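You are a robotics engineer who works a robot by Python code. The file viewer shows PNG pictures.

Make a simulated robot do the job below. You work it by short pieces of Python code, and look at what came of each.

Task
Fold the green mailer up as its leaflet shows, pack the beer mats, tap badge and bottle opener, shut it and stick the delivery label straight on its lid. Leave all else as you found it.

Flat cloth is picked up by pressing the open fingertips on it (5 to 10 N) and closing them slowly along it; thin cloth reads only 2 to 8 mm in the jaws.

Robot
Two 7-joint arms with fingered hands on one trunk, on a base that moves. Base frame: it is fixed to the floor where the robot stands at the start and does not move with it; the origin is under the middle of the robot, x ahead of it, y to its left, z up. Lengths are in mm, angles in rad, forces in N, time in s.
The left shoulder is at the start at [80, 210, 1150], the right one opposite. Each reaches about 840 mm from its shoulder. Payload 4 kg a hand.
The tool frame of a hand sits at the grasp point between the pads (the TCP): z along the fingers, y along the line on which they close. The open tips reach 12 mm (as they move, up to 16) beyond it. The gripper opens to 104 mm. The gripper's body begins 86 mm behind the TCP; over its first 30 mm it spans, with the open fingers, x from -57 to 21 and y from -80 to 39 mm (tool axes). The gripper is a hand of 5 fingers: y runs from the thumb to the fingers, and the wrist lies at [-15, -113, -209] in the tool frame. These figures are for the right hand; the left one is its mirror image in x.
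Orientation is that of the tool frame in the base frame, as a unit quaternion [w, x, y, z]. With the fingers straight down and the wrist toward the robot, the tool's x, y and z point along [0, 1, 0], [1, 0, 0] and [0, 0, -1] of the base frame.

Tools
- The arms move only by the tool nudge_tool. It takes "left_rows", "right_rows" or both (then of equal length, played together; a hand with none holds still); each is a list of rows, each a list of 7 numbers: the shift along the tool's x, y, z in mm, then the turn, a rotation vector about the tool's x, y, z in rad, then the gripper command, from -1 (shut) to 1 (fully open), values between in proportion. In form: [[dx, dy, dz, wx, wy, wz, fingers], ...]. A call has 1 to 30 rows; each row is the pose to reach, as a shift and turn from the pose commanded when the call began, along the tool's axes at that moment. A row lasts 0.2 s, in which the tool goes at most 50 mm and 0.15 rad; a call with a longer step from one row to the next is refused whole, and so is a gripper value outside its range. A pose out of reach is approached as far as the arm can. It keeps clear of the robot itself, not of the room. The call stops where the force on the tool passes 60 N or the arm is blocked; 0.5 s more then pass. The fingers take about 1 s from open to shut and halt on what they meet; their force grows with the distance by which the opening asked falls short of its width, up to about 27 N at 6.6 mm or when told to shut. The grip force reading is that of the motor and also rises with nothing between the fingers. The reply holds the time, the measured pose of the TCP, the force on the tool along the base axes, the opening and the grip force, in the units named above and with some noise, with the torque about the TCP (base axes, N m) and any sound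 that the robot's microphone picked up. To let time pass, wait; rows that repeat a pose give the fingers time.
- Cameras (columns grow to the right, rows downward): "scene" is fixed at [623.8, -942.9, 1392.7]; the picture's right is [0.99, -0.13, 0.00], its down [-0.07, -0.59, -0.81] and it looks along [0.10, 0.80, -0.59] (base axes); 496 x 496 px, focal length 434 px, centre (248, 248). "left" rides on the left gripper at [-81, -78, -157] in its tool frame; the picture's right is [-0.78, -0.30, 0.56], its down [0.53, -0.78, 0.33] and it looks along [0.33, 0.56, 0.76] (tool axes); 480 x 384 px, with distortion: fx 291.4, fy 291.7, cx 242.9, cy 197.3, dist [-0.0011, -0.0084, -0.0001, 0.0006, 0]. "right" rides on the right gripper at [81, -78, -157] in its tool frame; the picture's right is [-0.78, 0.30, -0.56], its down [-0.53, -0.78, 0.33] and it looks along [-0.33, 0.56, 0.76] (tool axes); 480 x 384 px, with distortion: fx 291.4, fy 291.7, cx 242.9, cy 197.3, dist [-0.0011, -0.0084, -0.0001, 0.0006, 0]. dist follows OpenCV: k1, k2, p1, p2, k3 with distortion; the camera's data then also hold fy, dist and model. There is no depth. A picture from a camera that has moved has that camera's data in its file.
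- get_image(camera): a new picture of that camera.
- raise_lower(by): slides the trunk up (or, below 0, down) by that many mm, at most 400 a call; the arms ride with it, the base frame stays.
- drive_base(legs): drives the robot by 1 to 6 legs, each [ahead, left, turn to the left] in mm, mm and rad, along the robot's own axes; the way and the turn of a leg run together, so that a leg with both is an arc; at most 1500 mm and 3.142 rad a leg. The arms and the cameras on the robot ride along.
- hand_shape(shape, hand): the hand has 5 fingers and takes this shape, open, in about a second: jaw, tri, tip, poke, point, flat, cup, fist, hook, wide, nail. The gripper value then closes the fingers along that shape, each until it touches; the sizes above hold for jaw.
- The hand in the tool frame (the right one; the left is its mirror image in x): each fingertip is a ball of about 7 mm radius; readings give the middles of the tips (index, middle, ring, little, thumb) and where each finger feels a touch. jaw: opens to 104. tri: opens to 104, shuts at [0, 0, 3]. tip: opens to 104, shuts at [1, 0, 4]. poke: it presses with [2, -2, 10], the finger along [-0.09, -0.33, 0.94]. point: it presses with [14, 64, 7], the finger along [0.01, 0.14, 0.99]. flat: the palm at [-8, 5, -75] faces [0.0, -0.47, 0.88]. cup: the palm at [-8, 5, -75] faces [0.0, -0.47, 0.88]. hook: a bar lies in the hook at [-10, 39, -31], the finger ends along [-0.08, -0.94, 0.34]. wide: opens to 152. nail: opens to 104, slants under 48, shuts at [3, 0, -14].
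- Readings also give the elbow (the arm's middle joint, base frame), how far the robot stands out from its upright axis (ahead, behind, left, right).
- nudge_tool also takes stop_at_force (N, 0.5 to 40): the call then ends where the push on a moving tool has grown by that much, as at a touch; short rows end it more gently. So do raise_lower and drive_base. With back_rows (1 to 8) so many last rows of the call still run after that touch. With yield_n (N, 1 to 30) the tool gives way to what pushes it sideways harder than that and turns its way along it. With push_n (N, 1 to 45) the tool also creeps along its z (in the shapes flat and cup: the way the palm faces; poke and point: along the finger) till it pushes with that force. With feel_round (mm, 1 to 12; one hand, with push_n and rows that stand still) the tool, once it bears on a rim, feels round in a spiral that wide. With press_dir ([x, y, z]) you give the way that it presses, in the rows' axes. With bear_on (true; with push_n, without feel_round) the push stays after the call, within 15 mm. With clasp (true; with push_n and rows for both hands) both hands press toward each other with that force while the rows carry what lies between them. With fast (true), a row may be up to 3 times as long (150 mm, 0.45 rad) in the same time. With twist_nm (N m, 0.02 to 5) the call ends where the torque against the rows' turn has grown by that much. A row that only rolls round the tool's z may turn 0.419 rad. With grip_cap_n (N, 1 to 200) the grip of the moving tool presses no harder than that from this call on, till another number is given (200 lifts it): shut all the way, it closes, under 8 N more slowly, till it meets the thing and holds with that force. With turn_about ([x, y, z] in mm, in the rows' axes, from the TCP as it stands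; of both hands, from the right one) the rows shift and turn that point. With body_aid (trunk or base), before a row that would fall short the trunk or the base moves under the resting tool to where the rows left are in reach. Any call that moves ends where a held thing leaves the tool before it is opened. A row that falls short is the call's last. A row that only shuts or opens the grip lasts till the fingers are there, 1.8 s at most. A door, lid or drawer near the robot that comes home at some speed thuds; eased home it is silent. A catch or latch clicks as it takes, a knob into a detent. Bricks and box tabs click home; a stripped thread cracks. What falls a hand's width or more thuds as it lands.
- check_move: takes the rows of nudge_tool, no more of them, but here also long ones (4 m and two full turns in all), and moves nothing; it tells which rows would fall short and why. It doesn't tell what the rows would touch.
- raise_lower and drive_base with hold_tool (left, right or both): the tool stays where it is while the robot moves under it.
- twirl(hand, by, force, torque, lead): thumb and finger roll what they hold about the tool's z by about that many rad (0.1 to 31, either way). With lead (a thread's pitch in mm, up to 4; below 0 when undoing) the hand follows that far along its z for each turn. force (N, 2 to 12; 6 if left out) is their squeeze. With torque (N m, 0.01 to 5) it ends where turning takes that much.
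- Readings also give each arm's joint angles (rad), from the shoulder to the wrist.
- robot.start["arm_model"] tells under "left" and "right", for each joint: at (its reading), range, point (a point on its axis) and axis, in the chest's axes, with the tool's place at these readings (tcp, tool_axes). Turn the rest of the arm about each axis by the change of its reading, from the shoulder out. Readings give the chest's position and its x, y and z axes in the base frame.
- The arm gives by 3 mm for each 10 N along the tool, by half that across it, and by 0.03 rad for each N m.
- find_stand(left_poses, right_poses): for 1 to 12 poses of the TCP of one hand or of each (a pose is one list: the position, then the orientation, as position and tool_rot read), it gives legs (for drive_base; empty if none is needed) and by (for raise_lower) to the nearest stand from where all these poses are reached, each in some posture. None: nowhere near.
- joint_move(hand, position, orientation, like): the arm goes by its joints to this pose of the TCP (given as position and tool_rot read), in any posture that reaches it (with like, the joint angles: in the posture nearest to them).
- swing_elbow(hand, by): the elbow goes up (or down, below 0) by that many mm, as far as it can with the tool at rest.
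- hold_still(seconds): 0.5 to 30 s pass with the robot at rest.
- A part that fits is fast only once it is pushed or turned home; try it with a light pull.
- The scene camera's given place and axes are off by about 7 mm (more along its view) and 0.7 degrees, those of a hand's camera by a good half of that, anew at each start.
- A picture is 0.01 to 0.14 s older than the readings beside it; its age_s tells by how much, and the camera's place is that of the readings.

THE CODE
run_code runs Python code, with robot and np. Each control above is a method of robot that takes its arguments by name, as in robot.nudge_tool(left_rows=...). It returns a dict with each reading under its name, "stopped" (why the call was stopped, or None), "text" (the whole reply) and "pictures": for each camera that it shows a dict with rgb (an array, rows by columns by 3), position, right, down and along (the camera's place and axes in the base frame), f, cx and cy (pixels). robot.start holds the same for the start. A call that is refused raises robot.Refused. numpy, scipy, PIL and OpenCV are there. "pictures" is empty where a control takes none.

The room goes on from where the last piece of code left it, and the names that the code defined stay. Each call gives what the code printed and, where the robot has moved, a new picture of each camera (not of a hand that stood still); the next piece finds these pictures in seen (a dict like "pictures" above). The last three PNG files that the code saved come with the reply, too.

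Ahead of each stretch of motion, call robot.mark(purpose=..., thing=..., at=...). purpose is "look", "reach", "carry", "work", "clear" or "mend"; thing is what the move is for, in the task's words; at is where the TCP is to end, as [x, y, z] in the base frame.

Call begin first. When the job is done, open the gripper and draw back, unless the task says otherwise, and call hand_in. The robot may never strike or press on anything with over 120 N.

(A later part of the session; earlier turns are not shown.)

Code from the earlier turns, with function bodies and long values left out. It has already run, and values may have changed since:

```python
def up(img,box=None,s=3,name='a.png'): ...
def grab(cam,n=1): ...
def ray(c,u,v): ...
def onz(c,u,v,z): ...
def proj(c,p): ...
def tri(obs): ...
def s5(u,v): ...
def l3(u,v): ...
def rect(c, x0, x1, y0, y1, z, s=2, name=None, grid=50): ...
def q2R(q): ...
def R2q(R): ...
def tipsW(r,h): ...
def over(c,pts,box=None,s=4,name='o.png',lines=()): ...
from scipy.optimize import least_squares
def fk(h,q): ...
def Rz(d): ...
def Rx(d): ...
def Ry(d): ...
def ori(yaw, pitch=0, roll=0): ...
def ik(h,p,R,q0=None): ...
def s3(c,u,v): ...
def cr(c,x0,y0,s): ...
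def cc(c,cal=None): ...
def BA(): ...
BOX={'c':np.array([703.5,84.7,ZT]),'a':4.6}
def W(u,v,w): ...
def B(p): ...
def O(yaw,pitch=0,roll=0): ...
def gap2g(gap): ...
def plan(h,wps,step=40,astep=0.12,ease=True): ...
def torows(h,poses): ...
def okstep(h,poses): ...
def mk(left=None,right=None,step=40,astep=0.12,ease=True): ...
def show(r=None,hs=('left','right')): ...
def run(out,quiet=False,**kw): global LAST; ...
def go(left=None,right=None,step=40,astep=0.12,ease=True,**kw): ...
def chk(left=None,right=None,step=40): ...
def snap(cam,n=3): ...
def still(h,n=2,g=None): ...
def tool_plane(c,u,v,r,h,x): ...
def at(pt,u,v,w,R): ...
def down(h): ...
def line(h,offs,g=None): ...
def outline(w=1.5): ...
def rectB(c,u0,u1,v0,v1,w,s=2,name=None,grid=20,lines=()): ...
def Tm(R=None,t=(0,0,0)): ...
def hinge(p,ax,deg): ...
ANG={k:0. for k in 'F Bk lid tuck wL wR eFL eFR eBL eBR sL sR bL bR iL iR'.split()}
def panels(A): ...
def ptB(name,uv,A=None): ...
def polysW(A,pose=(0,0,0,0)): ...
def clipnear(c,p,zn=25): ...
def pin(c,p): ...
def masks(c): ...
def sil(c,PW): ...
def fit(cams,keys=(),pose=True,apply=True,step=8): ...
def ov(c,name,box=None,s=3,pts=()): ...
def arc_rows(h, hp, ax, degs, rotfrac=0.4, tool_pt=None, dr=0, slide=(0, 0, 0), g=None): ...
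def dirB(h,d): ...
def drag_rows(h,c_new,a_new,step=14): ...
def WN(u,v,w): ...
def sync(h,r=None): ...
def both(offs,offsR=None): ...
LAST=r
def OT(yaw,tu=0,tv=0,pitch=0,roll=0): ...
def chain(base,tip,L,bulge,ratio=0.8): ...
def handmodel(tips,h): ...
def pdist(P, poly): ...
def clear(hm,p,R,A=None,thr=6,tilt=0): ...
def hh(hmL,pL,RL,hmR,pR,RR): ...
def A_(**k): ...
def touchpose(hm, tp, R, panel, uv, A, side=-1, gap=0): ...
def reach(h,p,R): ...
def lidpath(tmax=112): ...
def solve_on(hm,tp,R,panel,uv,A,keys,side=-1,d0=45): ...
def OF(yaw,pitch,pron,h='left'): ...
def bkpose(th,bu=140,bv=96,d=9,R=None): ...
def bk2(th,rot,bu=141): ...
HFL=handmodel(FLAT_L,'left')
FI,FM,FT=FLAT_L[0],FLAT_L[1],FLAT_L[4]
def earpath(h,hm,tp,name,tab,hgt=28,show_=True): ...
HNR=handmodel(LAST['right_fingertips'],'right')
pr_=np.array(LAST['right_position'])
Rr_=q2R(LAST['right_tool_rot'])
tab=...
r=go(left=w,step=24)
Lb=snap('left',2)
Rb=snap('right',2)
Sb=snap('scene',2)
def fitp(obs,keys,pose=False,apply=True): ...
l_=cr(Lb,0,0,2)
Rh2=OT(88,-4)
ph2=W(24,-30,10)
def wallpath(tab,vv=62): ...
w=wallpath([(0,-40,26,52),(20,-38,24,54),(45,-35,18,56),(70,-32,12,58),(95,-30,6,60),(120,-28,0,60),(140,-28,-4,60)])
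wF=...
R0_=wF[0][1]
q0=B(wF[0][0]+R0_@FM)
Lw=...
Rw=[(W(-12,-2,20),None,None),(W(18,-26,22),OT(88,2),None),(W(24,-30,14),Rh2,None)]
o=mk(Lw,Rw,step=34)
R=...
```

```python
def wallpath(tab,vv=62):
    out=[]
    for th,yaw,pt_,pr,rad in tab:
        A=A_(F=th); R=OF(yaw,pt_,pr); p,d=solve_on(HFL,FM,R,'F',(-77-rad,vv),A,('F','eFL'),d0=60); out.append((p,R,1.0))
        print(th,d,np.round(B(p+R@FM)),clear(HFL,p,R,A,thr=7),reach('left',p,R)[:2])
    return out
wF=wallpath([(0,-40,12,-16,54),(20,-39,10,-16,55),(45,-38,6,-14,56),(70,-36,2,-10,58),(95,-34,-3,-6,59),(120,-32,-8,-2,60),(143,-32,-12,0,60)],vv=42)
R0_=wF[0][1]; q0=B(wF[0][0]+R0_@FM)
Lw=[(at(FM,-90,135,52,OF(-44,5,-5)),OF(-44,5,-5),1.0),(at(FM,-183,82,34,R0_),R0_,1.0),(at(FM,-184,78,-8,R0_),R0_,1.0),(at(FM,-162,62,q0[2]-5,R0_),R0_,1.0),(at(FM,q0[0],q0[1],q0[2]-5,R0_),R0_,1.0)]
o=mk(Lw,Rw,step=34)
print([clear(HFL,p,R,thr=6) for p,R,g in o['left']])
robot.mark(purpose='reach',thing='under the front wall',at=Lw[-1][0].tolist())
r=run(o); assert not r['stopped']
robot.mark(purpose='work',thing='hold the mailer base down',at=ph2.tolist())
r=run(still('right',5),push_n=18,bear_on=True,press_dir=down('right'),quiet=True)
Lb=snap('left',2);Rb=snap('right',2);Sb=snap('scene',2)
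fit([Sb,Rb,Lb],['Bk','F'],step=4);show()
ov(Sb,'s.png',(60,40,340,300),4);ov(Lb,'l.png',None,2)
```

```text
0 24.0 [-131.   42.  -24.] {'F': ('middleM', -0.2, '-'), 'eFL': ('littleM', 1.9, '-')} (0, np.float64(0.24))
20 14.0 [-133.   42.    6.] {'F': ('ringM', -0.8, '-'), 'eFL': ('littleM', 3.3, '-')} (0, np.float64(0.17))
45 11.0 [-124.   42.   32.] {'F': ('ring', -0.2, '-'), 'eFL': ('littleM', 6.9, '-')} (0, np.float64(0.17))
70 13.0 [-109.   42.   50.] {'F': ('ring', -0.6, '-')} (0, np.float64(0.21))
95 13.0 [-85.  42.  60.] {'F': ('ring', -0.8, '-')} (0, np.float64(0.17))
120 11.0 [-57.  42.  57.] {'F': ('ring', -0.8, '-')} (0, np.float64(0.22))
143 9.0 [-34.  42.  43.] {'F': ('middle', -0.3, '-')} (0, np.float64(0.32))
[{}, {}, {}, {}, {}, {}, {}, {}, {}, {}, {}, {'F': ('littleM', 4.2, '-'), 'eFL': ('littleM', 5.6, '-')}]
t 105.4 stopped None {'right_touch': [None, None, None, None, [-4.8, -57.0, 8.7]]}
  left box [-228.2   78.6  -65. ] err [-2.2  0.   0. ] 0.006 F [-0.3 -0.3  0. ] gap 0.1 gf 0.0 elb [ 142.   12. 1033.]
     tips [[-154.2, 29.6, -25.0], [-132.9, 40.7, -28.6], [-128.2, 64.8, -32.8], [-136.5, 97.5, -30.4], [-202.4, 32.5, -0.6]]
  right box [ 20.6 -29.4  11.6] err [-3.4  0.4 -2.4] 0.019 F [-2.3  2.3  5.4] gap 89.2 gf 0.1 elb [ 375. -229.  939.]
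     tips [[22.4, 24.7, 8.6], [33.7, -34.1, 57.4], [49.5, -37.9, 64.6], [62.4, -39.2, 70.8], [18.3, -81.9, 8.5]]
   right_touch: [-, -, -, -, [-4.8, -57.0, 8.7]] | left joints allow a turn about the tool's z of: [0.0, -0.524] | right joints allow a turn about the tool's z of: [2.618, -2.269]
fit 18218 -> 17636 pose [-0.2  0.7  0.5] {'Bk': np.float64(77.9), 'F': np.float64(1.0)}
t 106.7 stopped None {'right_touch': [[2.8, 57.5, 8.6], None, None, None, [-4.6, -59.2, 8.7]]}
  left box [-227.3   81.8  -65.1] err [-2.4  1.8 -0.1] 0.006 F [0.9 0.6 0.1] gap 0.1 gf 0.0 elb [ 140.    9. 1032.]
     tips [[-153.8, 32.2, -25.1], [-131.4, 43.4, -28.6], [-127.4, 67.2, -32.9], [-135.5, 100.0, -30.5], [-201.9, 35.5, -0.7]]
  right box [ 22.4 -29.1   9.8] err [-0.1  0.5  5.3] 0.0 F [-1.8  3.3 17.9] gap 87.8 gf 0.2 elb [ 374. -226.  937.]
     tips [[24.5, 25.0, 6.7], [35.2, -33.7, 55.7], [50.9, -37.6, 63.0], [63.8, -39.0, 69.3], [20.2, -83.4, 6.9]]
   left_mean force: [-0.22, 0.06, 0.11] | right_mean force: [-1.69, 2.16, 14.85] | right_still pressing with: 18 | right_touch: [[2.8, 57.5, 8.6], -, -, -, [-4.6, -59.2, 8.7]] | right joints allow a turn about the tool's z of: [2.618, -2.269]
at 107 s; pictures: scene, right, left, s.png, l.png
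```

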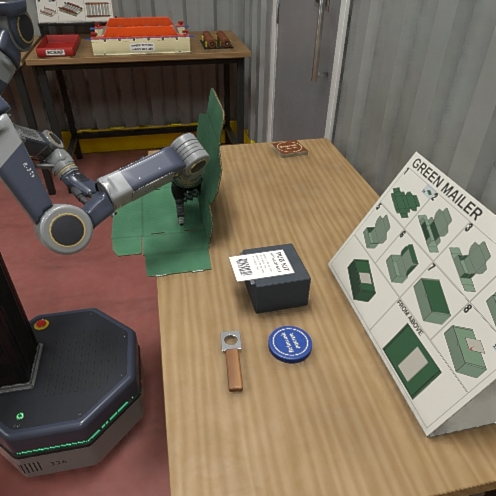

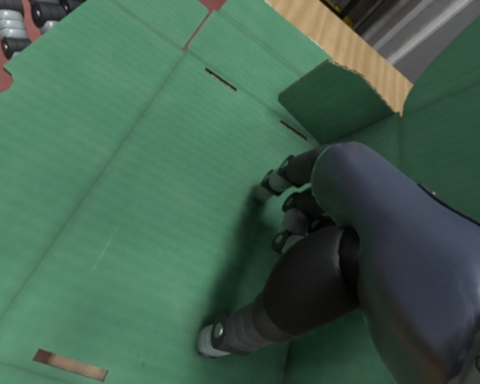

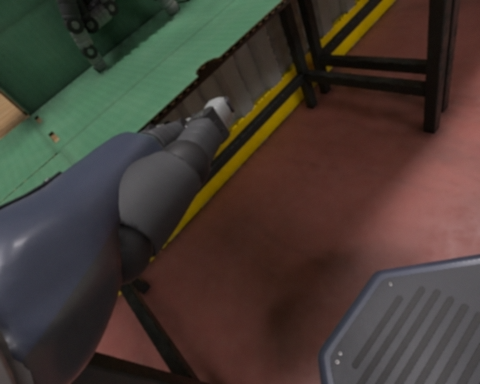

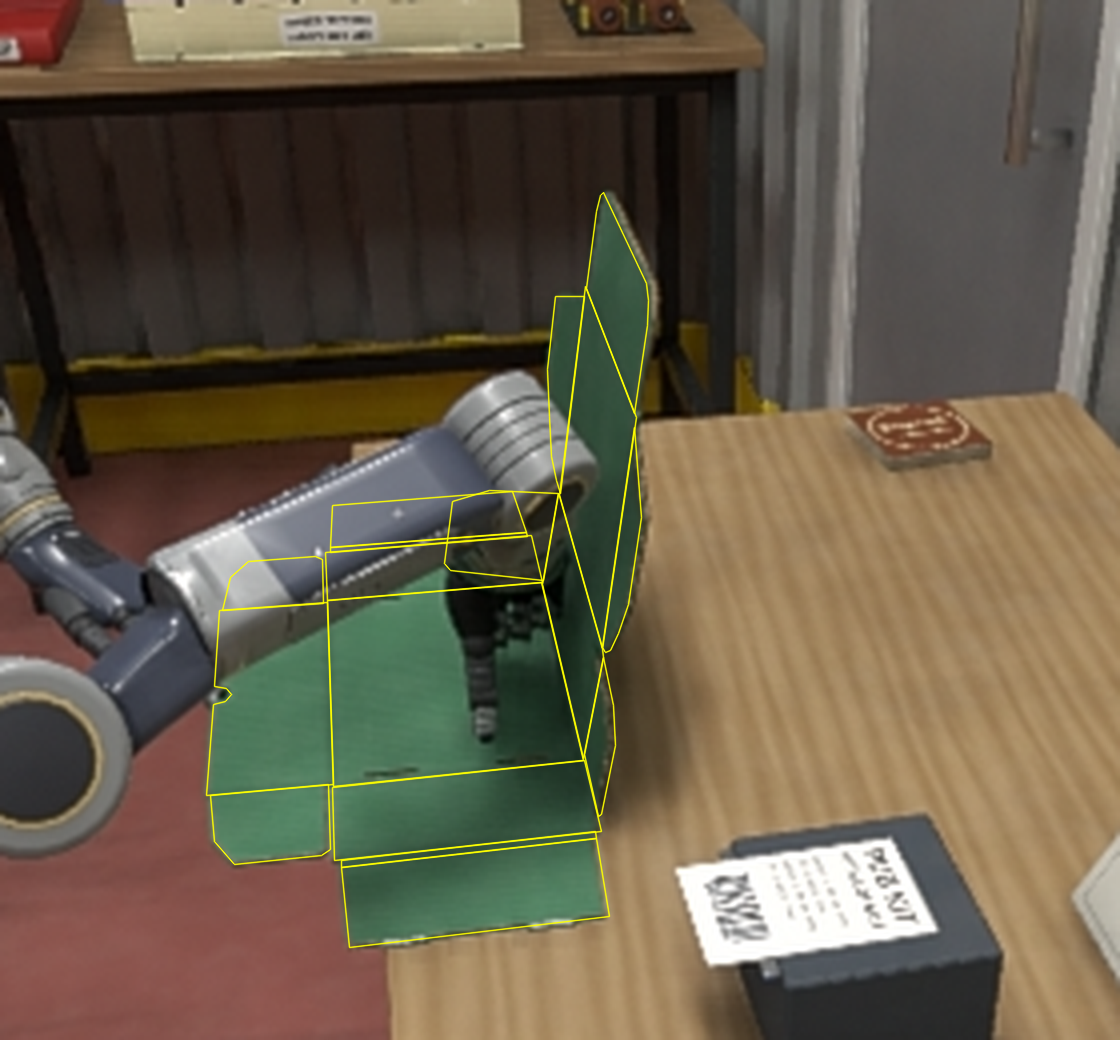

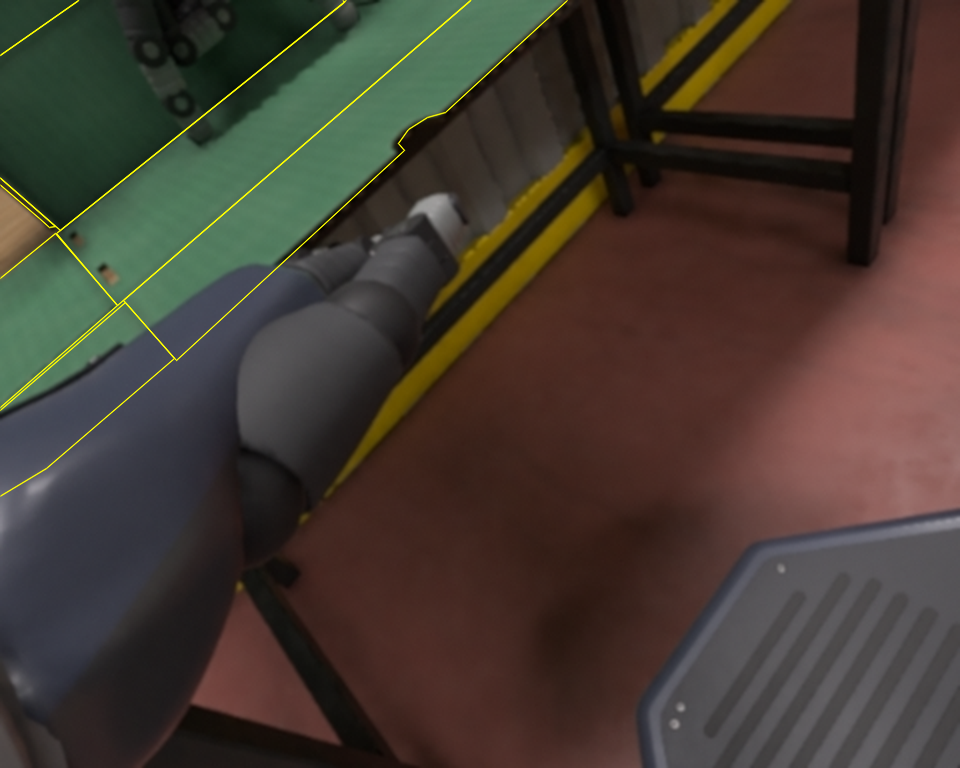

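```python
sync('left'); ANG['F']=0
wF=wallpath([(10,-40,11,-16,54),(25,-39,9,-16,55),(45,-38,6,-14,56),(70,-36,2,-10,58),(95,-34,-3,-6,59),(120,-32,-8,-2,60),(143,-32,-12,0,60)],vv=42)
o=mk(wF,step=18); rr=robot.check_move(left_rows=torows('left',o['left'])); print(rr['text']); assert 'every row' in rr['text']
robot.mark(purpose='work',thing='fold the front wall up',at=wF[-1][0].tolist())
r=run(o); assert not r['stopped']
Lb=snap('left',2);Rb=snap('right',2);Sb=snap('scene',2)
ANG['F']=136; fit([Sb,Rb,Lb],['F'],pose=False,step=5)
ov(Rb,'r0.png',None,2)
R=OF(-36,-4,0)
w=[(at(FM,-64,50,58,wF[-2][1]),wF[-2][1],1.0),(at(FM,-108,78,56,R),R,1.0)]
robot.mark(purpose='clear',thing='front wall',at=w[-1][0].tolist())
r=go(left=w,step=22)
Lb=snap('left',2);Rb=snap('right',2);Sb=snap('scene',2)
ANG['F']=86; fit([Sb,Rb,Lb],['F','Bk'],step=5)
ov(Rb,'r.png',None,2);ov(Lb,'l.png',None,2)
```

```text
10 19.0 [-133.   42.   -9.] {'F': ('littleM', -0.4, '-'), 'eFL': ('littleM', 1.7, '-')} (0, np.float64(0.19))
25 13.0 [-132.   42.   11.] {'F': ('littleM', -0.6, '-'), 'eFL': ('littleM', 3.5, '-')} (0, np.float64(0.15))
45 11.0 [-124.   42.   32.] {'F': ('ring', -0.2, '-'), 'eFL': ('littleM', 6.9, '-')} (0, np.float64(0.16))
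70 13.0 [-109.   42.   50.] {'F': ('ring', -0.6, '-')} (0, np.float64(0.2))
95 13.0 [-85.  42.  60.] {'F': ('ring', -0.8, '-')} (0, np.float64(0.17))
120 11.0 [-57.  42.  57.] {'F': ('ring', -0.8, '-')} (0, np.float64(0.22))
143 9.0 [-34.  42.  43.] {'F': ('middle', -0.3, '-')} (0, np.float64(0.31))
left hand would fall short: row 6, 7, 8, 9, 10, 11, 12 (row 6: the arm would meet the robot's body; short by 13.0 mm and 0.035 rad; another posture of the arm reaches the last pose; with body_aid the robot looks for a place from which the rows are in reach)
left fingertips at the last pose, as now bent (base frame): [[499.0, 103.0, 831.0], [519.0, 118.0, 827.0], [523.0, 141.0, 832.0], [515.0, 169.0, 848.0], [457.0, 92.0, 863.0]]
Traceback (most recent call last):
  File "code58", line 4, in <module>
    o=mk(wF,step=18); rr=robot.check_move(left_rows=torows('left',o['left'])); print(rr['text']); assert 'every row' in rr['text']
                                                                                                         ^^^^^^^^^^^^^^^^^^^^^^^^^
AssertionError
at 107 s; pictures: scene
```

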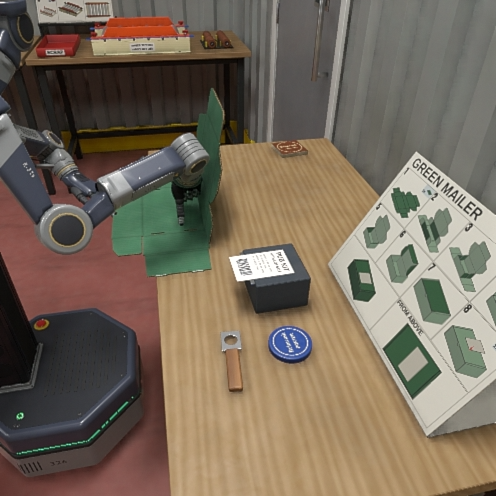

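```python
import io,contextlib
def wallpathq(tab,vv):
    with contextlib.redirect_stdout(io.StringIO()): return wallpath(tab,vv)
ths=[10,25,45,70,95,120,143]; rads=[54,55,56,58,59,60,60]
for name,yaws,pts,prs,vv in [('a',[-42,-45,-48,-50,-50,-48,-45],[12,12,12,10,8,4,0],[-16,-16,-14,-10,-6,-2,0],[36]*7),
   ('b',[-38,-35,-30,-25,-22,-22,-22],[12,12,10,8,5,0,-5],[-14,-10,-5,0,0,0,0],[45,50,56,62,66,66,66]),
   ('c',[-40,-40,-40,-40,-40,-40,-40],[13,15,16,15,12,8,2],[-12,-8,-4,0,4,8,10],[44,46,50,54,56,56,56]),
   ('d',[-44,-50,-55,-58,-58,-55,-50],[12,12,10,8,4,0,-6],[-14,-12,-8,-4,0,4,8],[38,36,36,36,38,40,42])]:
    w=[wallpathq([(t,y,p_,pr,rd)],v_)[0] for t,y,p_,pr,rd,v_ in zip(ths,yaws,pts,prs,rads,vv)]
    o=mk(w,step=18); print(name,robot.check_move(left_rows=torows('left',o['left']))['text'].split('\n')[0]); globals()['w_'+name]=w
print(LAST['left_joint angles'])
```

```text
a every row is in reach
b left hand would fall short: row 4, 5, 6, 7, 8, 9, 10 (row 4: the arm would meet the robot's body; short by 4.0 mm and 0.017 rad; another posture of the arm reaches the last pose; with body_aid the robot looks for a place from which the rows are in reach)
c every row is in reach
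d every row is in reach
[1.248, -0.925, -0.044, 1.944, 0.728, -1.492, -1.918]
at 107 s; pictures: scene
```

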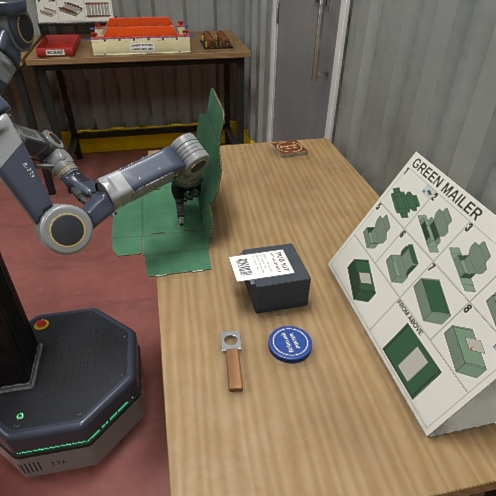

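```python
wF=[wallpath([(t,y,p_,pr,rd)],v_)[0] for t,y,p_,pr,rd,v_ in zip(ths,[-40,-41,-42,-42,-42,-41,-40],[13,15,16,15,12,8,2],[-15,-13,-10,-6,-2,2,4],rads,[42,42,43,45,47,48,48])]
o=mk(wF,step=18); rr=robot.check_move(left_rows=torows('left',o['left'])); print(rr['text']); assert 'every row' in rr['text']
robot.mark(purpose='work',thing='fold the front wall up',at=wF[-1][0].tolist())
r=run(o); assert not r['stopped']
Lb=snap('left',2);Rb=snap('right',2);Sb=snap('scene',2)
ANG['F']=136; fit([Sb,Rb,Lb],['F'],pose=False,step=5)
ov(Rb,'r0.png',None,2);ov(Lb,'l.png',None,2)
```

```text
10 18.0 [-133.   42.   -8.] {'F': ('littleM', -0.0, '-'), 'eFL': ('littleM', 1.8, '-')} (0, np.float64(0.2))
25 11.0 [-131.   42.   13.] {'F': ('littleM', -0.3, '-'), 'eFL': ('littleM', 1.9, '-')} (0, np.float64(0.19))
45 12.0 [-125.   43.   31.] {'F': ('ring', -0.8, '-'), 'eFL': ('littleM', 5.9, '-')} (0, np.float64(0.21))
70 16.0 [-112.   45.   49.] {'F': ('ring', -0.4, '-')} (0, np.float64(0.23))
95 17.0 [-89.  47.  60.] {'F': ('ring', -0.6, '-')} (0, np.float64(0.33))
120 15.0 [-60.  48.  59.] {'F': ('ring', -0.4, '-')} (0, np.float64(0.31))
143 11.0 [-36.  48.  45.] {'F': ('ring', -0.2, '-')} (0, np.float64(0.34))
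every row is in reach
left fingertips at the last pose, as now bent (base frame): [[495.0, 113.0, 829.0], [518.0, 124.0, 828.0], [524.0, 146.0, 833.0], [519.0, 177.0, 845.0], [445.0, 113.0, 850.0]]
t 109.3 stopped None {'left_touch': [None, None, [37.8, 110.1, -31.4], None, None], 'right_touch': [[4.4, 57.9, 8.2], None, None, None, [-5.8, -58.7, 8.8]]}
  left box [-120.1  110.    22.2] err [-0.6 -1.8  1.4] 0.012 F [-3.5 -0.1  1.2] gap 0.1 gf 0.0 elb [ 150.   19. 1015.]
     tips [[-60.6, 37.8, 46.8], [-36.3, 44.4, 46.8], [-24.1, 63.9, 58.8], [-31.0, 97.9, 64.1], [-109.2, 41.9, 68.8]]
  right box [ 23.7 -30.3   9.2] err [ 1.3 -0.6  4.7] 0.013 F [ 2.  -0.2 17.2] gap 86.7 gf 0.1 elb [ 376. -230.  939.]
     tips [[23.9, 23.2, 5.7], [36.3, -34.4, 55.2], [52.0, -38.1, 62.6], [64.8, -39.4, 69.0], [24.1, -83.7, 6.3]]
   left_touch: [-, -, [37.8, 110.1, -31.4], -, -] | right_still pressing with: 18 | right_touch: [[4.4, 57.9, 8.2], -, -, -, [-5.8, -58.7, 8.8]] | left joints allow a turn about the tool's z of: [4.712, -0.349]
fit 38198 -> 38141 pose [0 0 0] {'F': np.float64(126.0)}
at 109 s; pictures: scene, left, r0.png, l.png
```

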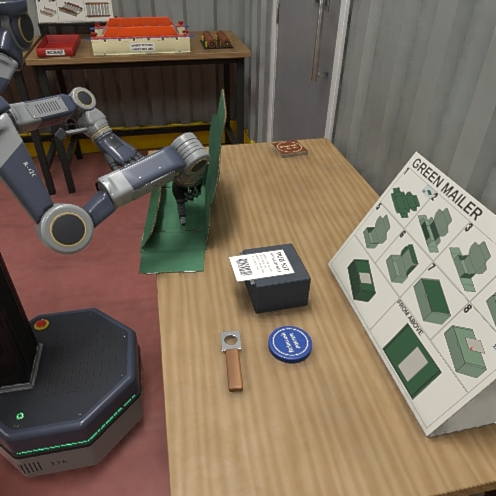

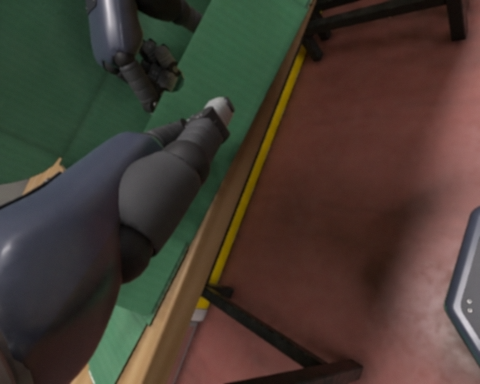

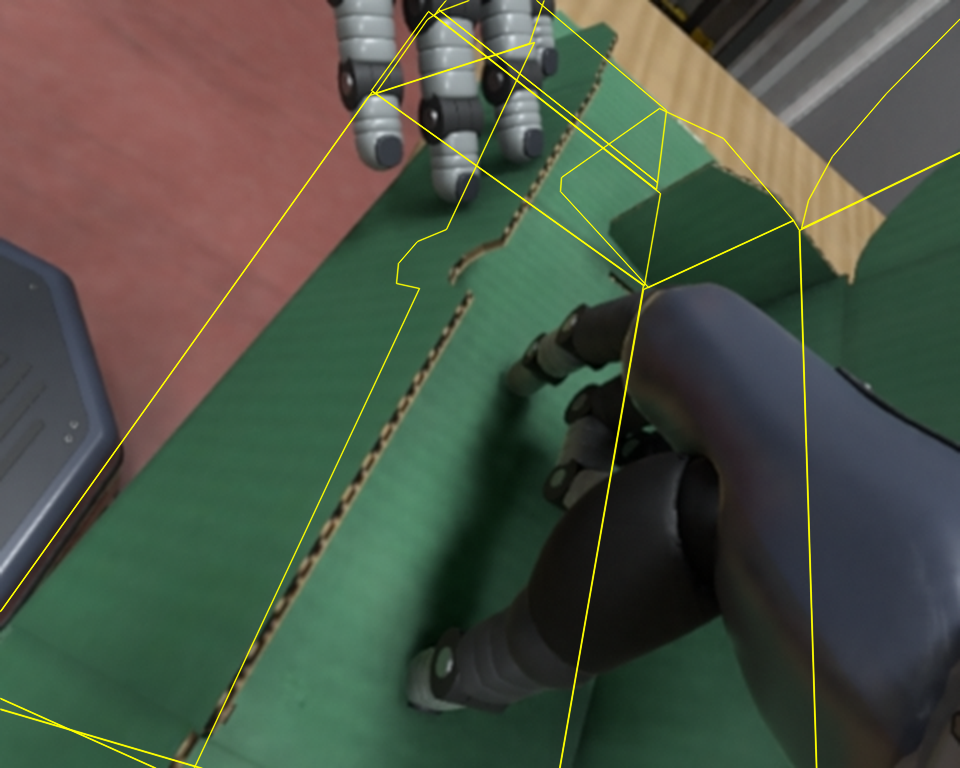

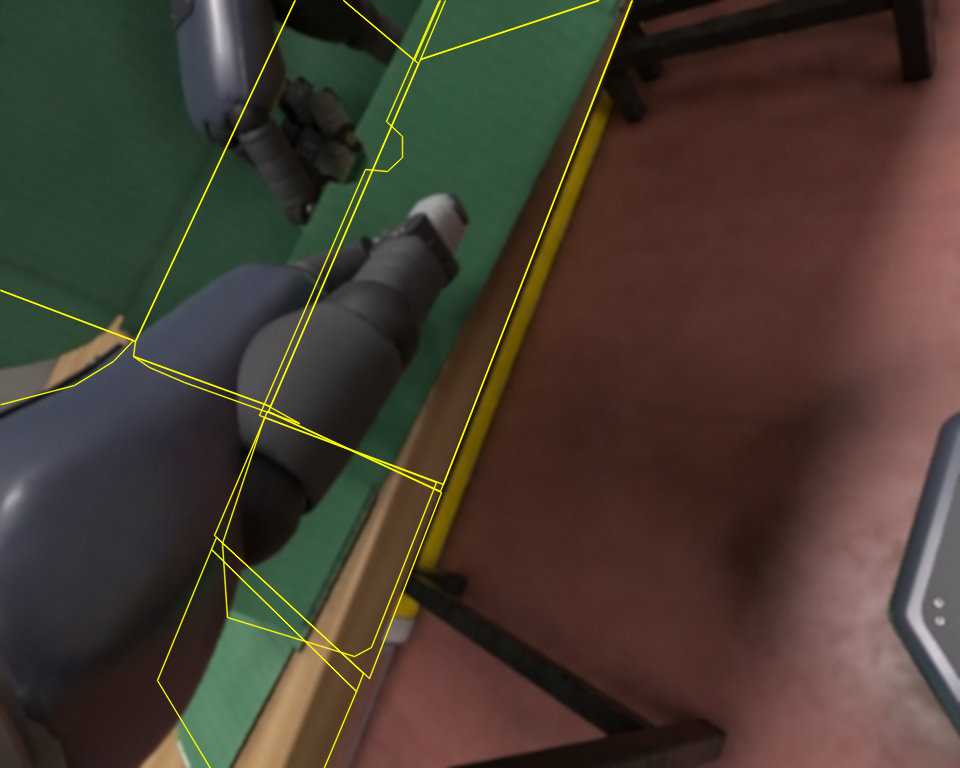

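```python
BOX['c']=W(12,0,0); BOX['a']-=8; ANG['F']=125
fit([Sb,Rb,Lb],['F','Bk'],step=8);fit([Sb,Rb,Lb],['F','Bk'],step=4);print(BOX);show()
ov(Rb,'r.png',None,2);ov(Lb,'l.png',None,2);ov(Sb,'s.png',(60,40,340,300),4)
```

```text
fit 22416 -> 18018 pose [4.7 2.7 0.4] {'F': np.float64(121.0), 'Bk': np.float64(78.4)}
fit 18018 -> 18016 pose [-0. -0. -0.] {'F': np.float64(121.7), 'Bk': np.float64(78.5)}
{'c': array([572.98238108,  84.03611312, 782.        ]), 'a': np.float64(-2.7189545118000766)}
t 109.3 stopped None {'left_touch': [None, None, [37.8, 110.1, -31.4], None, None], 'right_touch': [[4.4, 57.9, 8.2], None, None, None, [-5.8, -58.7, 8.8]]}
  left box [-150.2   88.9   22.2] err [-0.6 -1.8  1.4] 0.012 F [-3.5 -0.6  1.2] gap 0.1 gf 0.0 elb [ 150.   19. 1015.]
     tips [[-81.7, 25.2, 46.8], [-58.5, 35.0, 46.8], [-49.0, 56.0, 58.8], [-60.3, 88.8, 64.1], [-130.4, 22.8, 68.8]]
  right box [ 10.9 -31.2   9.2] err [ 1.3 -0.6  4.7] 0.013 F [ 2.   0.1 17.2] gap 86.7 gf 0.1 elb [ 376. -230.  939.]
     tips [[4.0, 21.9, 5.7], [23.9, -33.5, 55.2], [39.9, -35.2, 62.6], [52.8, -34.8, 69.0], [18.3, -84.0, 6.3]]
   left_touch: [-, -, [37.8, 110.1, -31.4], -, -] | right_still pressing with: 18 | right_touch: [[4.4, 57.9, 8.2], -, -, -, [-5.8, -58.7, 8.8]] | left joints allow a turn about the tool's z of: [4.712, -0.349]
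at 109 s; pictures: r.png, l.png, s.png
```

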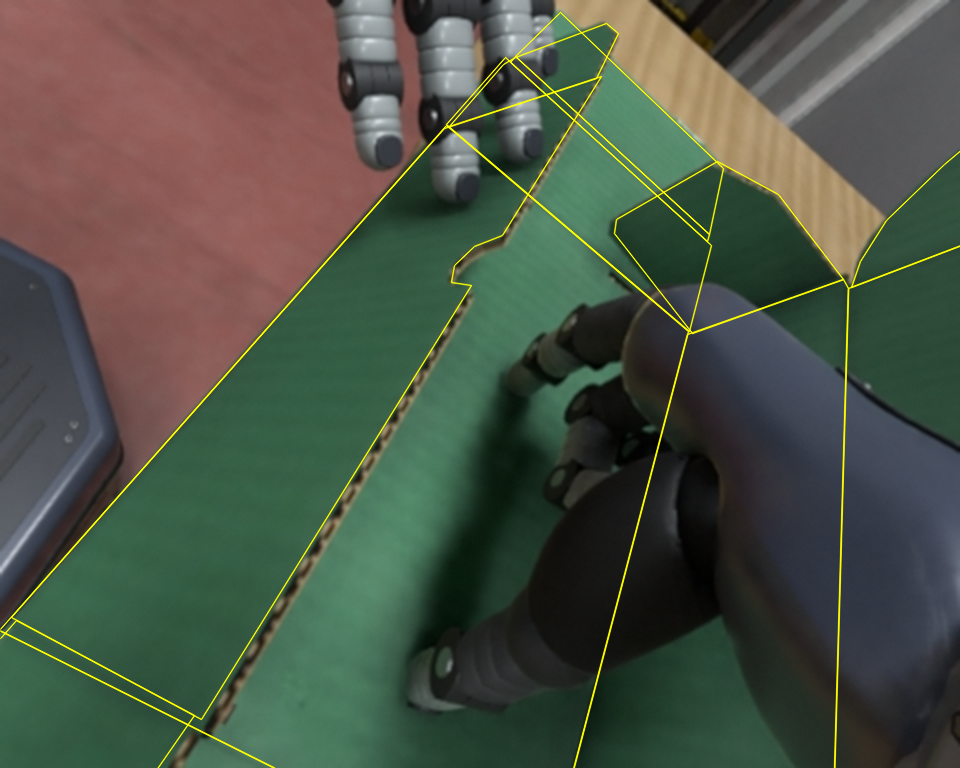

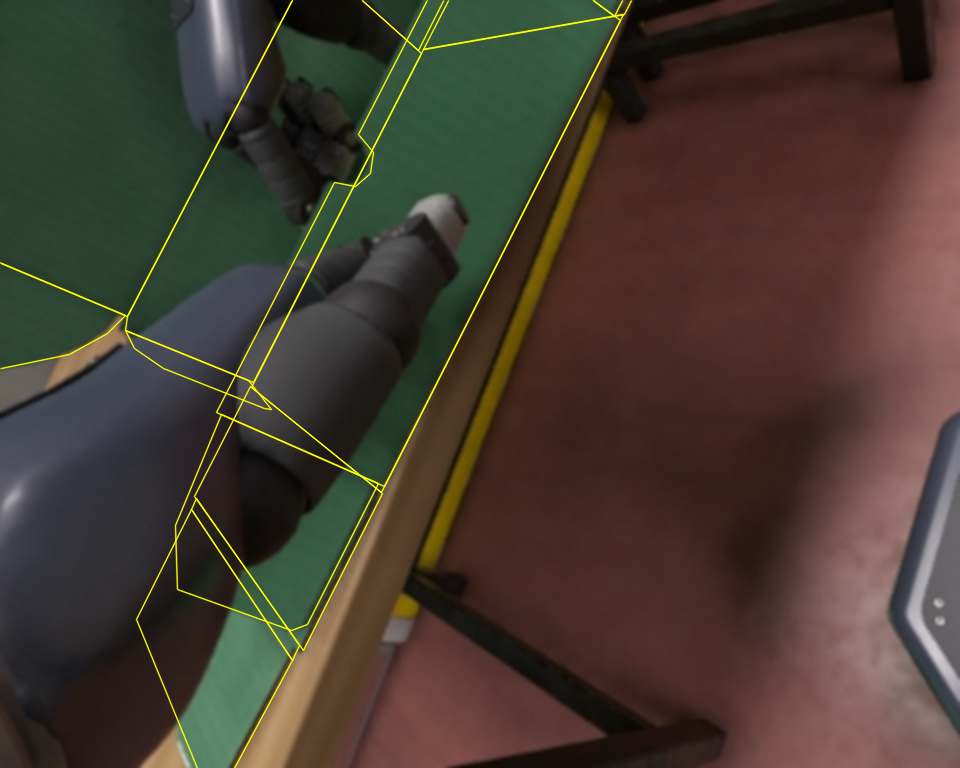

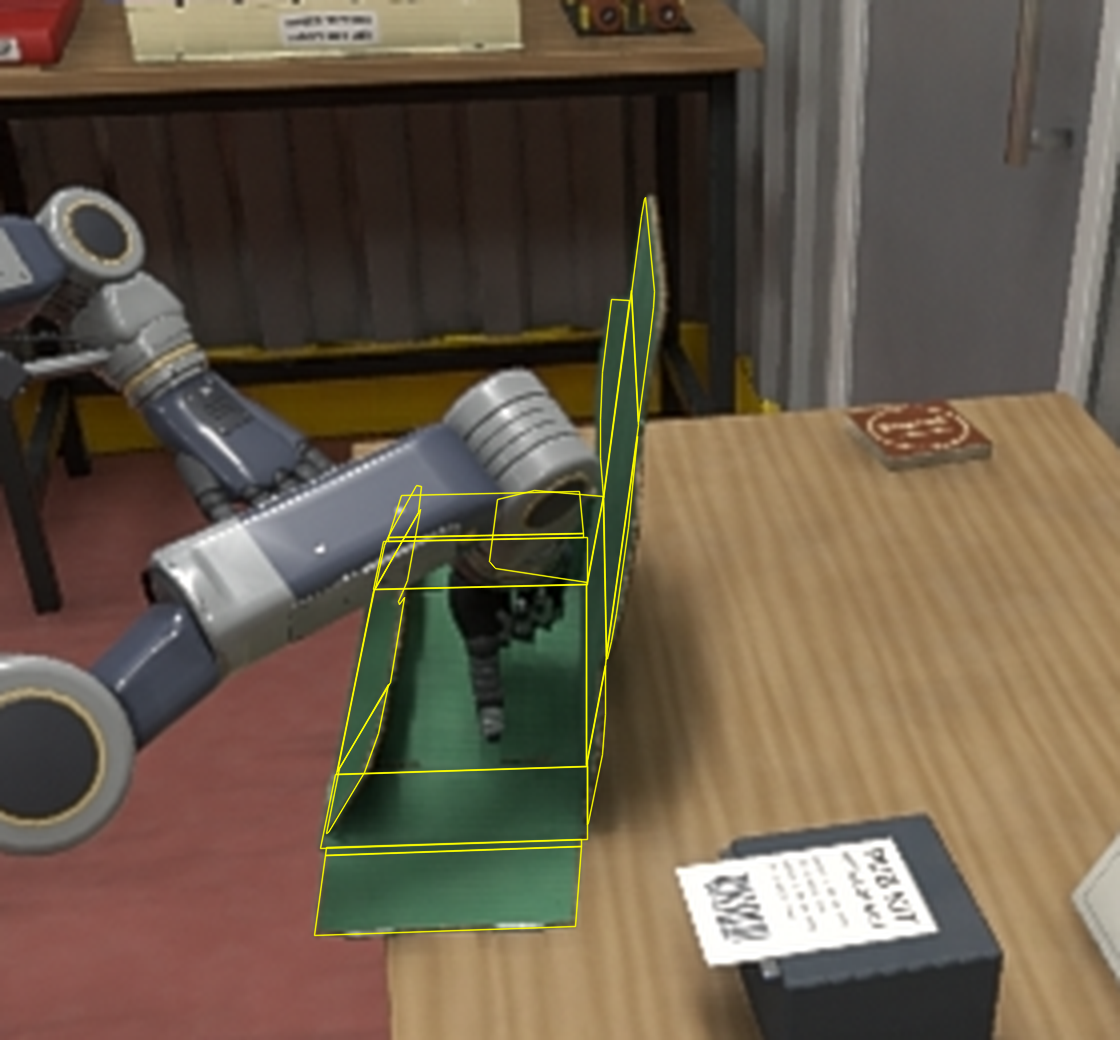

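```python
sync('left');sync('right')
r=run(still('right',4),push_n=29,bear_on=True,press_dir=down('right'),quiet=True)
RT=np.array(LAST['left_fingertips'][2])
o=arc_rows('left',(-77,0,0),(0,1,0),[4,9,14,18],0.4,RT,dr=-2,slide=(0,-6,0))
rr=robot.check_move(left_rows=torows('left',o['left'])); print(rr['text']); assert 'every row' in rr['text']
robot.mark(purpose='work',thing='fold the front wall up',at=o['left'][-1][0].tolist())
r=run(o)
Lb=snap('left',2);Rb=snap('right',2);Sb=snap('scene',2)
ANG['F']=136; fit([Sb,Rb,Lb],['F'],step=4)
r_=cr(Rb,0,0,2)
ov(Rb,'r.png',None,2)
```

```text
every row is in reach
left fingertips at the last pose, as now bent (base frame): [[507.0, 107.0, 819.0], [530.0, 116.0, 816.0], [538.0, 140.0, 822.0], [534.0, 170.0, 835.0], [461.0, 106.0, 848.0]]
t 111.9 stopped None {'left_touch': [None, None, [36.4, 100.8, -19.4], None, None], 'right_touch': [[0.8, 55.0, 8.5], None, None, None, [-5.9, -59.1, 8.7]]}
  left box [-140.2   85.7   25.4] err [-1.   2.7  2.9] 0.027 F [-7.6  3.3  6.9] gap 0.1 gf 0.1 elb [ 167.   29. 1005.]
     tips [[-68.3, 23.4, 42.7], [-45.4, 33.6, 40.1], [-43.8, 59.2, 40.4], [-46.6, 87.6, 57.9], [-114.3, 20.1, 69.7]]
  right box [ 11.1 -31.5  10.4] err [1.  0.2 9. ] 0.006 F [ 3.9  2.  27.9] gap 91.5 gf 0.1 elb [ 377. -230.  936.]
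     tips [[5.9, 20.0, 5.9], [24.1, -34.3, 56.4], [40.1, -35.8, 63.8], [53.0, -35.3, 70.2], [16.9, -85.5, 7.5]]
   left_touch: [-, -, [36.4, 100.8, -19.4], -, -] | right_still pressing with: 29 | right_touch: [[0.8, 55.0, 8.5], -, -, -, [-5.9, -59.1, 8.7]] | left joints allow a turn about the tool's z of: [0.698, -0.524]
fit 17898 -> 17803 pose [ 0.2  0.1 -0.1] {'F': np.float64(135.2)}
at 112 s; pictures: scene, right, left, r.png
```

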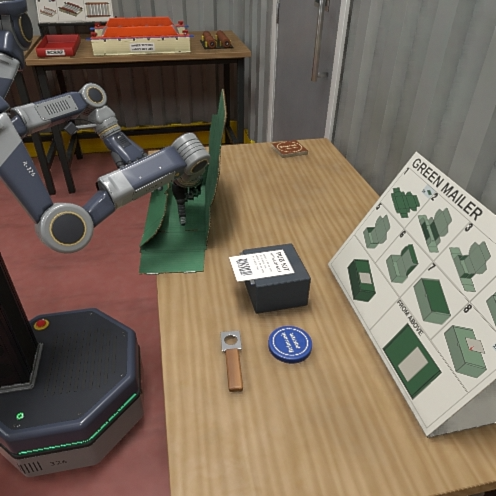

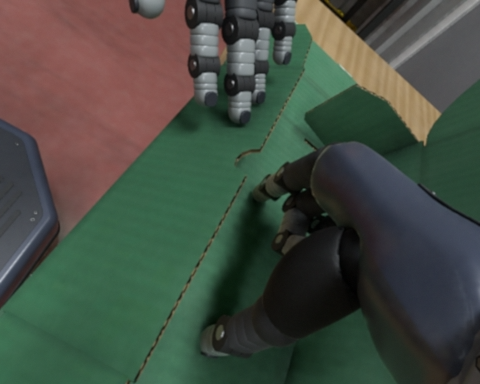

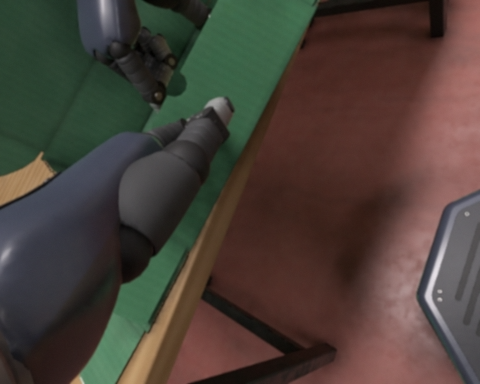

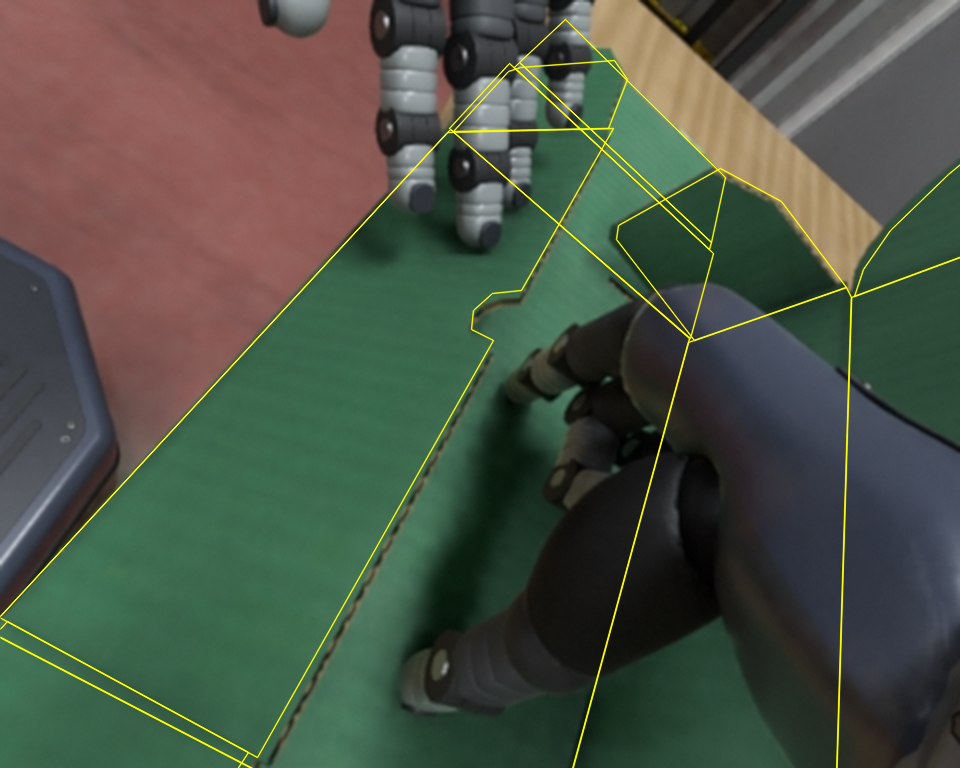

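```python
sync('left')
R1_=OF(-38,6,2); R2_=OF(-40,-12,0)
w=[(at(FM,-66,42,56,R1_),R1_,1.0),(at(FM,-108,72,56,OF(-40,2,0)),OF(-40,2,0),1.0),(at(FM,-142,170,52,R2_),R2_,1.0)]
o=mk(w,step=26); rr=robot.check_move(left_rows=torows('left',o['left'])); print(rr['text']); assert 'every row' in rr['text']
robot.mark(purpose='clear',thing='front wall',at=w[-1][0].tolist())
r=run(o)
Lb=snap('left',2);Rb=snap('right',2);Sb=snap('scene',2)
ANG['F']=86; fit([Sb,Rb,Lb],['F','Bk','eFL'],step=4);print(BOX)
ov(Rb,'r.png',None,2);ov(Lb,'l.png',None,2)
```

```text
every row is in reach
left fingertips at the last pose, as now bent (base frame): [[419.0, 250.0, 837.0], [442.0, 257.0, 832.0], [448.0, 282.0, 834.0], [454.0, 308.0, 855.0], [377.0, 251.0, 871.0]]
t 115.2 stopped None {'right_touch': [[1.8, 55.9, 8.8], None, None, None, [-4.5, -60.2, 8.9]]}
  left box [-227.3  229.2   56. ] err [ 3.8 -1.7  1.6] 0.032 F [-0.6  0.3  0.5] gap 0.1 gf 0.1 elb [135. 207. 909.]
     tips [[-160.7, 158.0, 55.7], [-139.5, 166.4, 50.7], [-130.6, 187.8, 56.5], [-130.2, 217.7, 72.5], [-202.9, 156.6, 88.8]]
  right box [ 14.1 -30.8  10.3] err [4.2 0.9 8.9] 0.006 F [ 3.7  1.5 28.6] gap 90.5 gf 0.1 elb [ 378. -228.  941.]
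     tips [[9.0, 20.8, 5.7], [27.2, -33.5, 56.3], [43.2, -35.0, 63.6], [56.1, -34.5, 70.0], [19.1, -84.2, 7.9]]
   right_still pressing with: 29 | right_touch: [[1.8, 55.9, 8.8], -, -, -, [-4.5, -60.2, 8.9]] | left joints allow a turn about the tool's z of: [0.0, -0.349]
fit 28243 -> 17837 pose [-0.3  0.2  0.4] {'F': np.float64(95.7), 'Bk': np.float64(78.5), 'eFL': np.float64(-2.7)}
{'c': array([572.91227395,  84.32808966, 782.        ]), 'a': np.float64(-2.3677197161449834)}
at 115 s; pictures: scene, left, r.png, l.png
```

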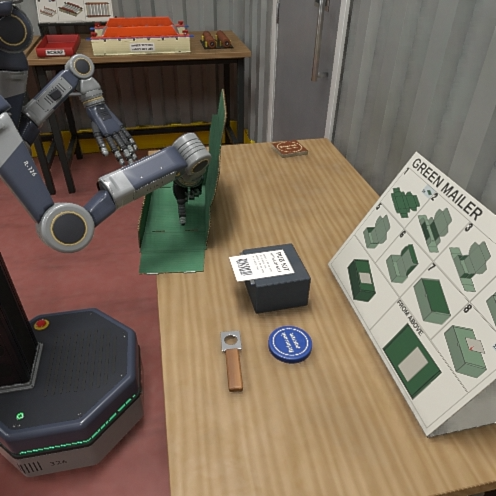

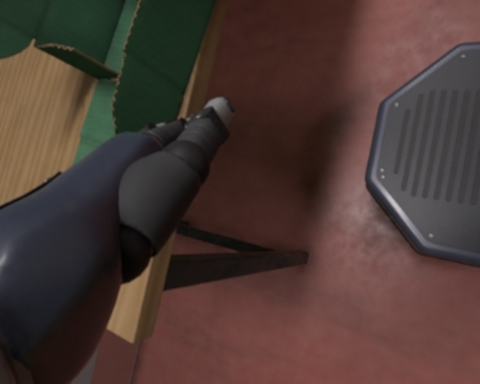

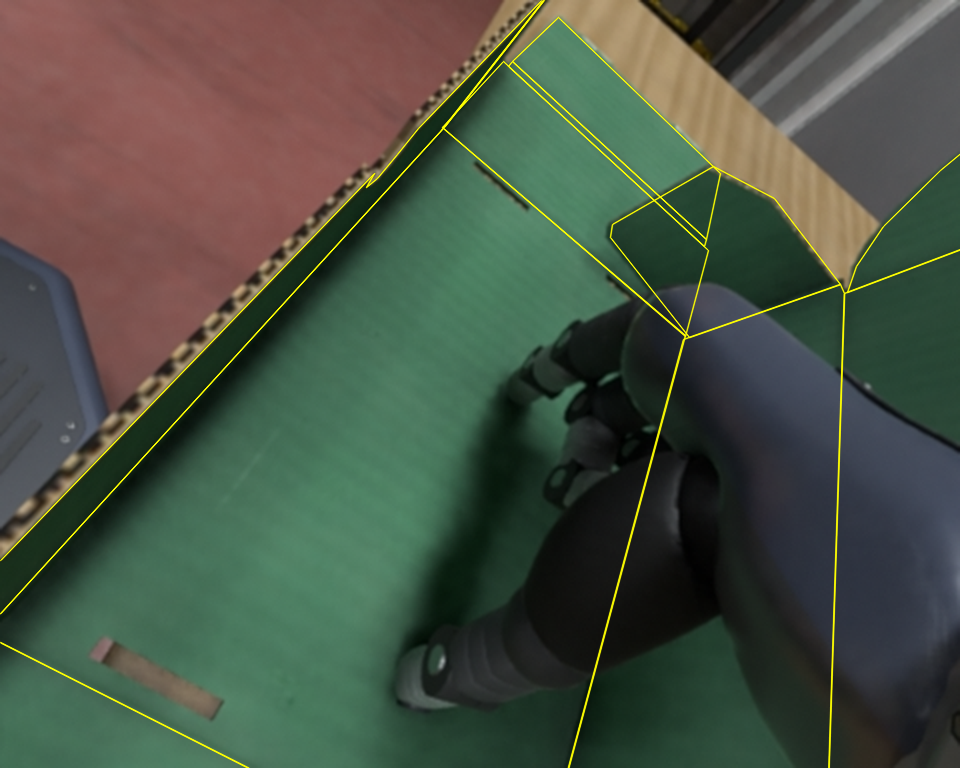

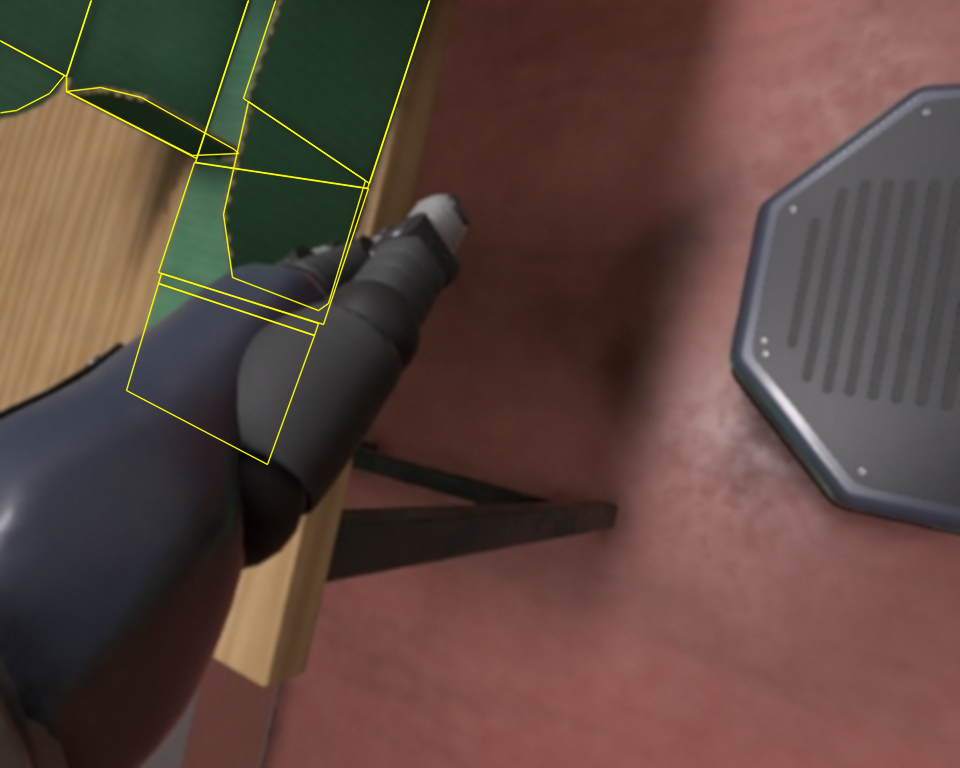

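```python
ANG['eFL']=0
HNR=handmodel(LAST['right_fingertips'],'right'); pr_=np.array(LAST['right_position']); Rr_=q2R(LAST['right_tool_rot'])
def ear_eval(h,hm,tp,name,ph,R,dist,hgt,other=None,Aextra={}):
    s=1 if name[2]=='L' else -1; f=1 if name[1]=='B' else -1
    A=A_(**{name:ph},**Aextra); p,d=solve_on(hm,tp,R,name,(f*(77+hgt),s*(115.5+dist)),A,(name,),d0=45)
    c=clear(hm,p,R,A,thr=25); return p,d,c
for ph in (0,45,90,115,138):
    res=[]
    for yaw in(-20,-40,-60,-80,-100):
        for pt_ in(-10,-25,-38):
            for pr in(0,25):
                R=OF(yaw,pt_,pr); p,d,c=ear_eval('left',HFL,FI,'eFL',ph,R,55,38,Aextra={'F':90})
                m=min([v[1] for k,v in c.items() if k!='eFL']+[25])
                if c.get('eFL',('x',))[0] in('index','middle','indexM') and d<20: res.append((round(m),yaw,pt_,pr,c['eFL'][0],d))
    print(ph,sorted(res,reverse=True)[:14])
```

```text
0 []
45 [(25, -20, -10, 25, 'middle', np.float64(13.0)), (25, -20, -25, 25, 'middle', np.float64(13.0)), (25, -40, -10, 0, 'middle', np.float64(14.0)), (23, -20, -38, 25, 'middle', np.float64(12.0)), (23, -40, -25, 0, 'middle', np.float64(13.0)), (22, -20, -10, 0, 'index', np.float64(9.0)), (21, -40, -38, 0, 'middle', np.float64(11.0)), (18, -20, -25, 0, 'index', np.float64(9.0)), (17, -20, -38, 0, 'indexM', np.float64(9.0))]
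90 [(21, -20, -38, 0, 'indexM', np.float64(9.0)), (16, -40, -38, 0, 'indexM', np.float64(9.0)), (7, -40, -38, 25, 'indexM', np.float64(10.0)), (7, -60, -38, 0, 'indexM', np.float64(9.0)), (6, -40, -10, 25, 'index', np.float64(9.0)), (6, -60, -25, 0, 'index', np.float64(9.0)), (5, -40, -25, 25, 'index', np.float64(9.0)), (4, -60, -10, 0, 'index', np.float64(9.0)), (1, -80, -10, 0, 'middle', np.float64(12.0)), (1, -80, -38, 0, 'indexM', np.float64(9.0)), (0, -60, -10, 25, 'middle', np.float64(10.0)), (0, -60, -25, 25, 'middle', np.float64(10.0)), (0, -60, -38, 25, 'indexM', np.float64(10.0)), (0, -80, -25, 0, 'middle', np.float64(10.0))]
115 [(12, -100, -38, 25, 'middle', np.float64(18.0)), (10, -20, -38, 0, 'indexM', np.float64(10.0)), (8, -80, -38, 25, 'indexM', np.float64(10.0)), (6, -100, -25, 25, 'middle', np.float64(18.0)), (5, -100, -38, 0, 'indexM', np.float64(9.0)), (4, -40, -38, 0, 'indexM', np.float64(9.0)), (2, -80, -25, 25, 'index', np.float64(9.0)), (-3, -100, -10, 25, 'middle', np.float64(19.0)), (-4, -60, -38, 0, 'indexM', np.float64(9.0)), (-5, -80, -10, 25, 'index', np.float64(9.0)), (-5, -100, -25, 0, 'index', np.float64(9.0)), (-7, -60, -25, 25, 'index', np.float64(9.0)), (-8, -60, -10, 25, 'index', np.float64(9.0)), (-8, -100, -10, 0, 'index', np.float64(9.0))]
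138 [(19, -100, -25, 25, 'index', np.float64(9.0)), (18, -100, -10, 25, 'index', np.float64(9.0)), (18, -100, -38, 25, 'indexM', np.float64(10.0)), (13, -20, -38, 0, 'indexM', np.float64(11.0)), (11, -100, -25, 0, 'index', np.float64(9.0)), (11, -100, -38, 0, 'indexM', np.float64(9.0)), (5, -80, -10, 25, 'index', np.float64(9.0)), (4, -40, -38, 0, 'indexM', np.float64(10.0)), (4, -80, -38, 0, 'indexM', np.float64(9.0)), (-2, -100, -10, 0, 'index', np.float64(9.0)), (-4, -60, -38, 0, 'indexM', np.float64(9.0))]
at 115 s; pictures: none, as the robot has not moved
```

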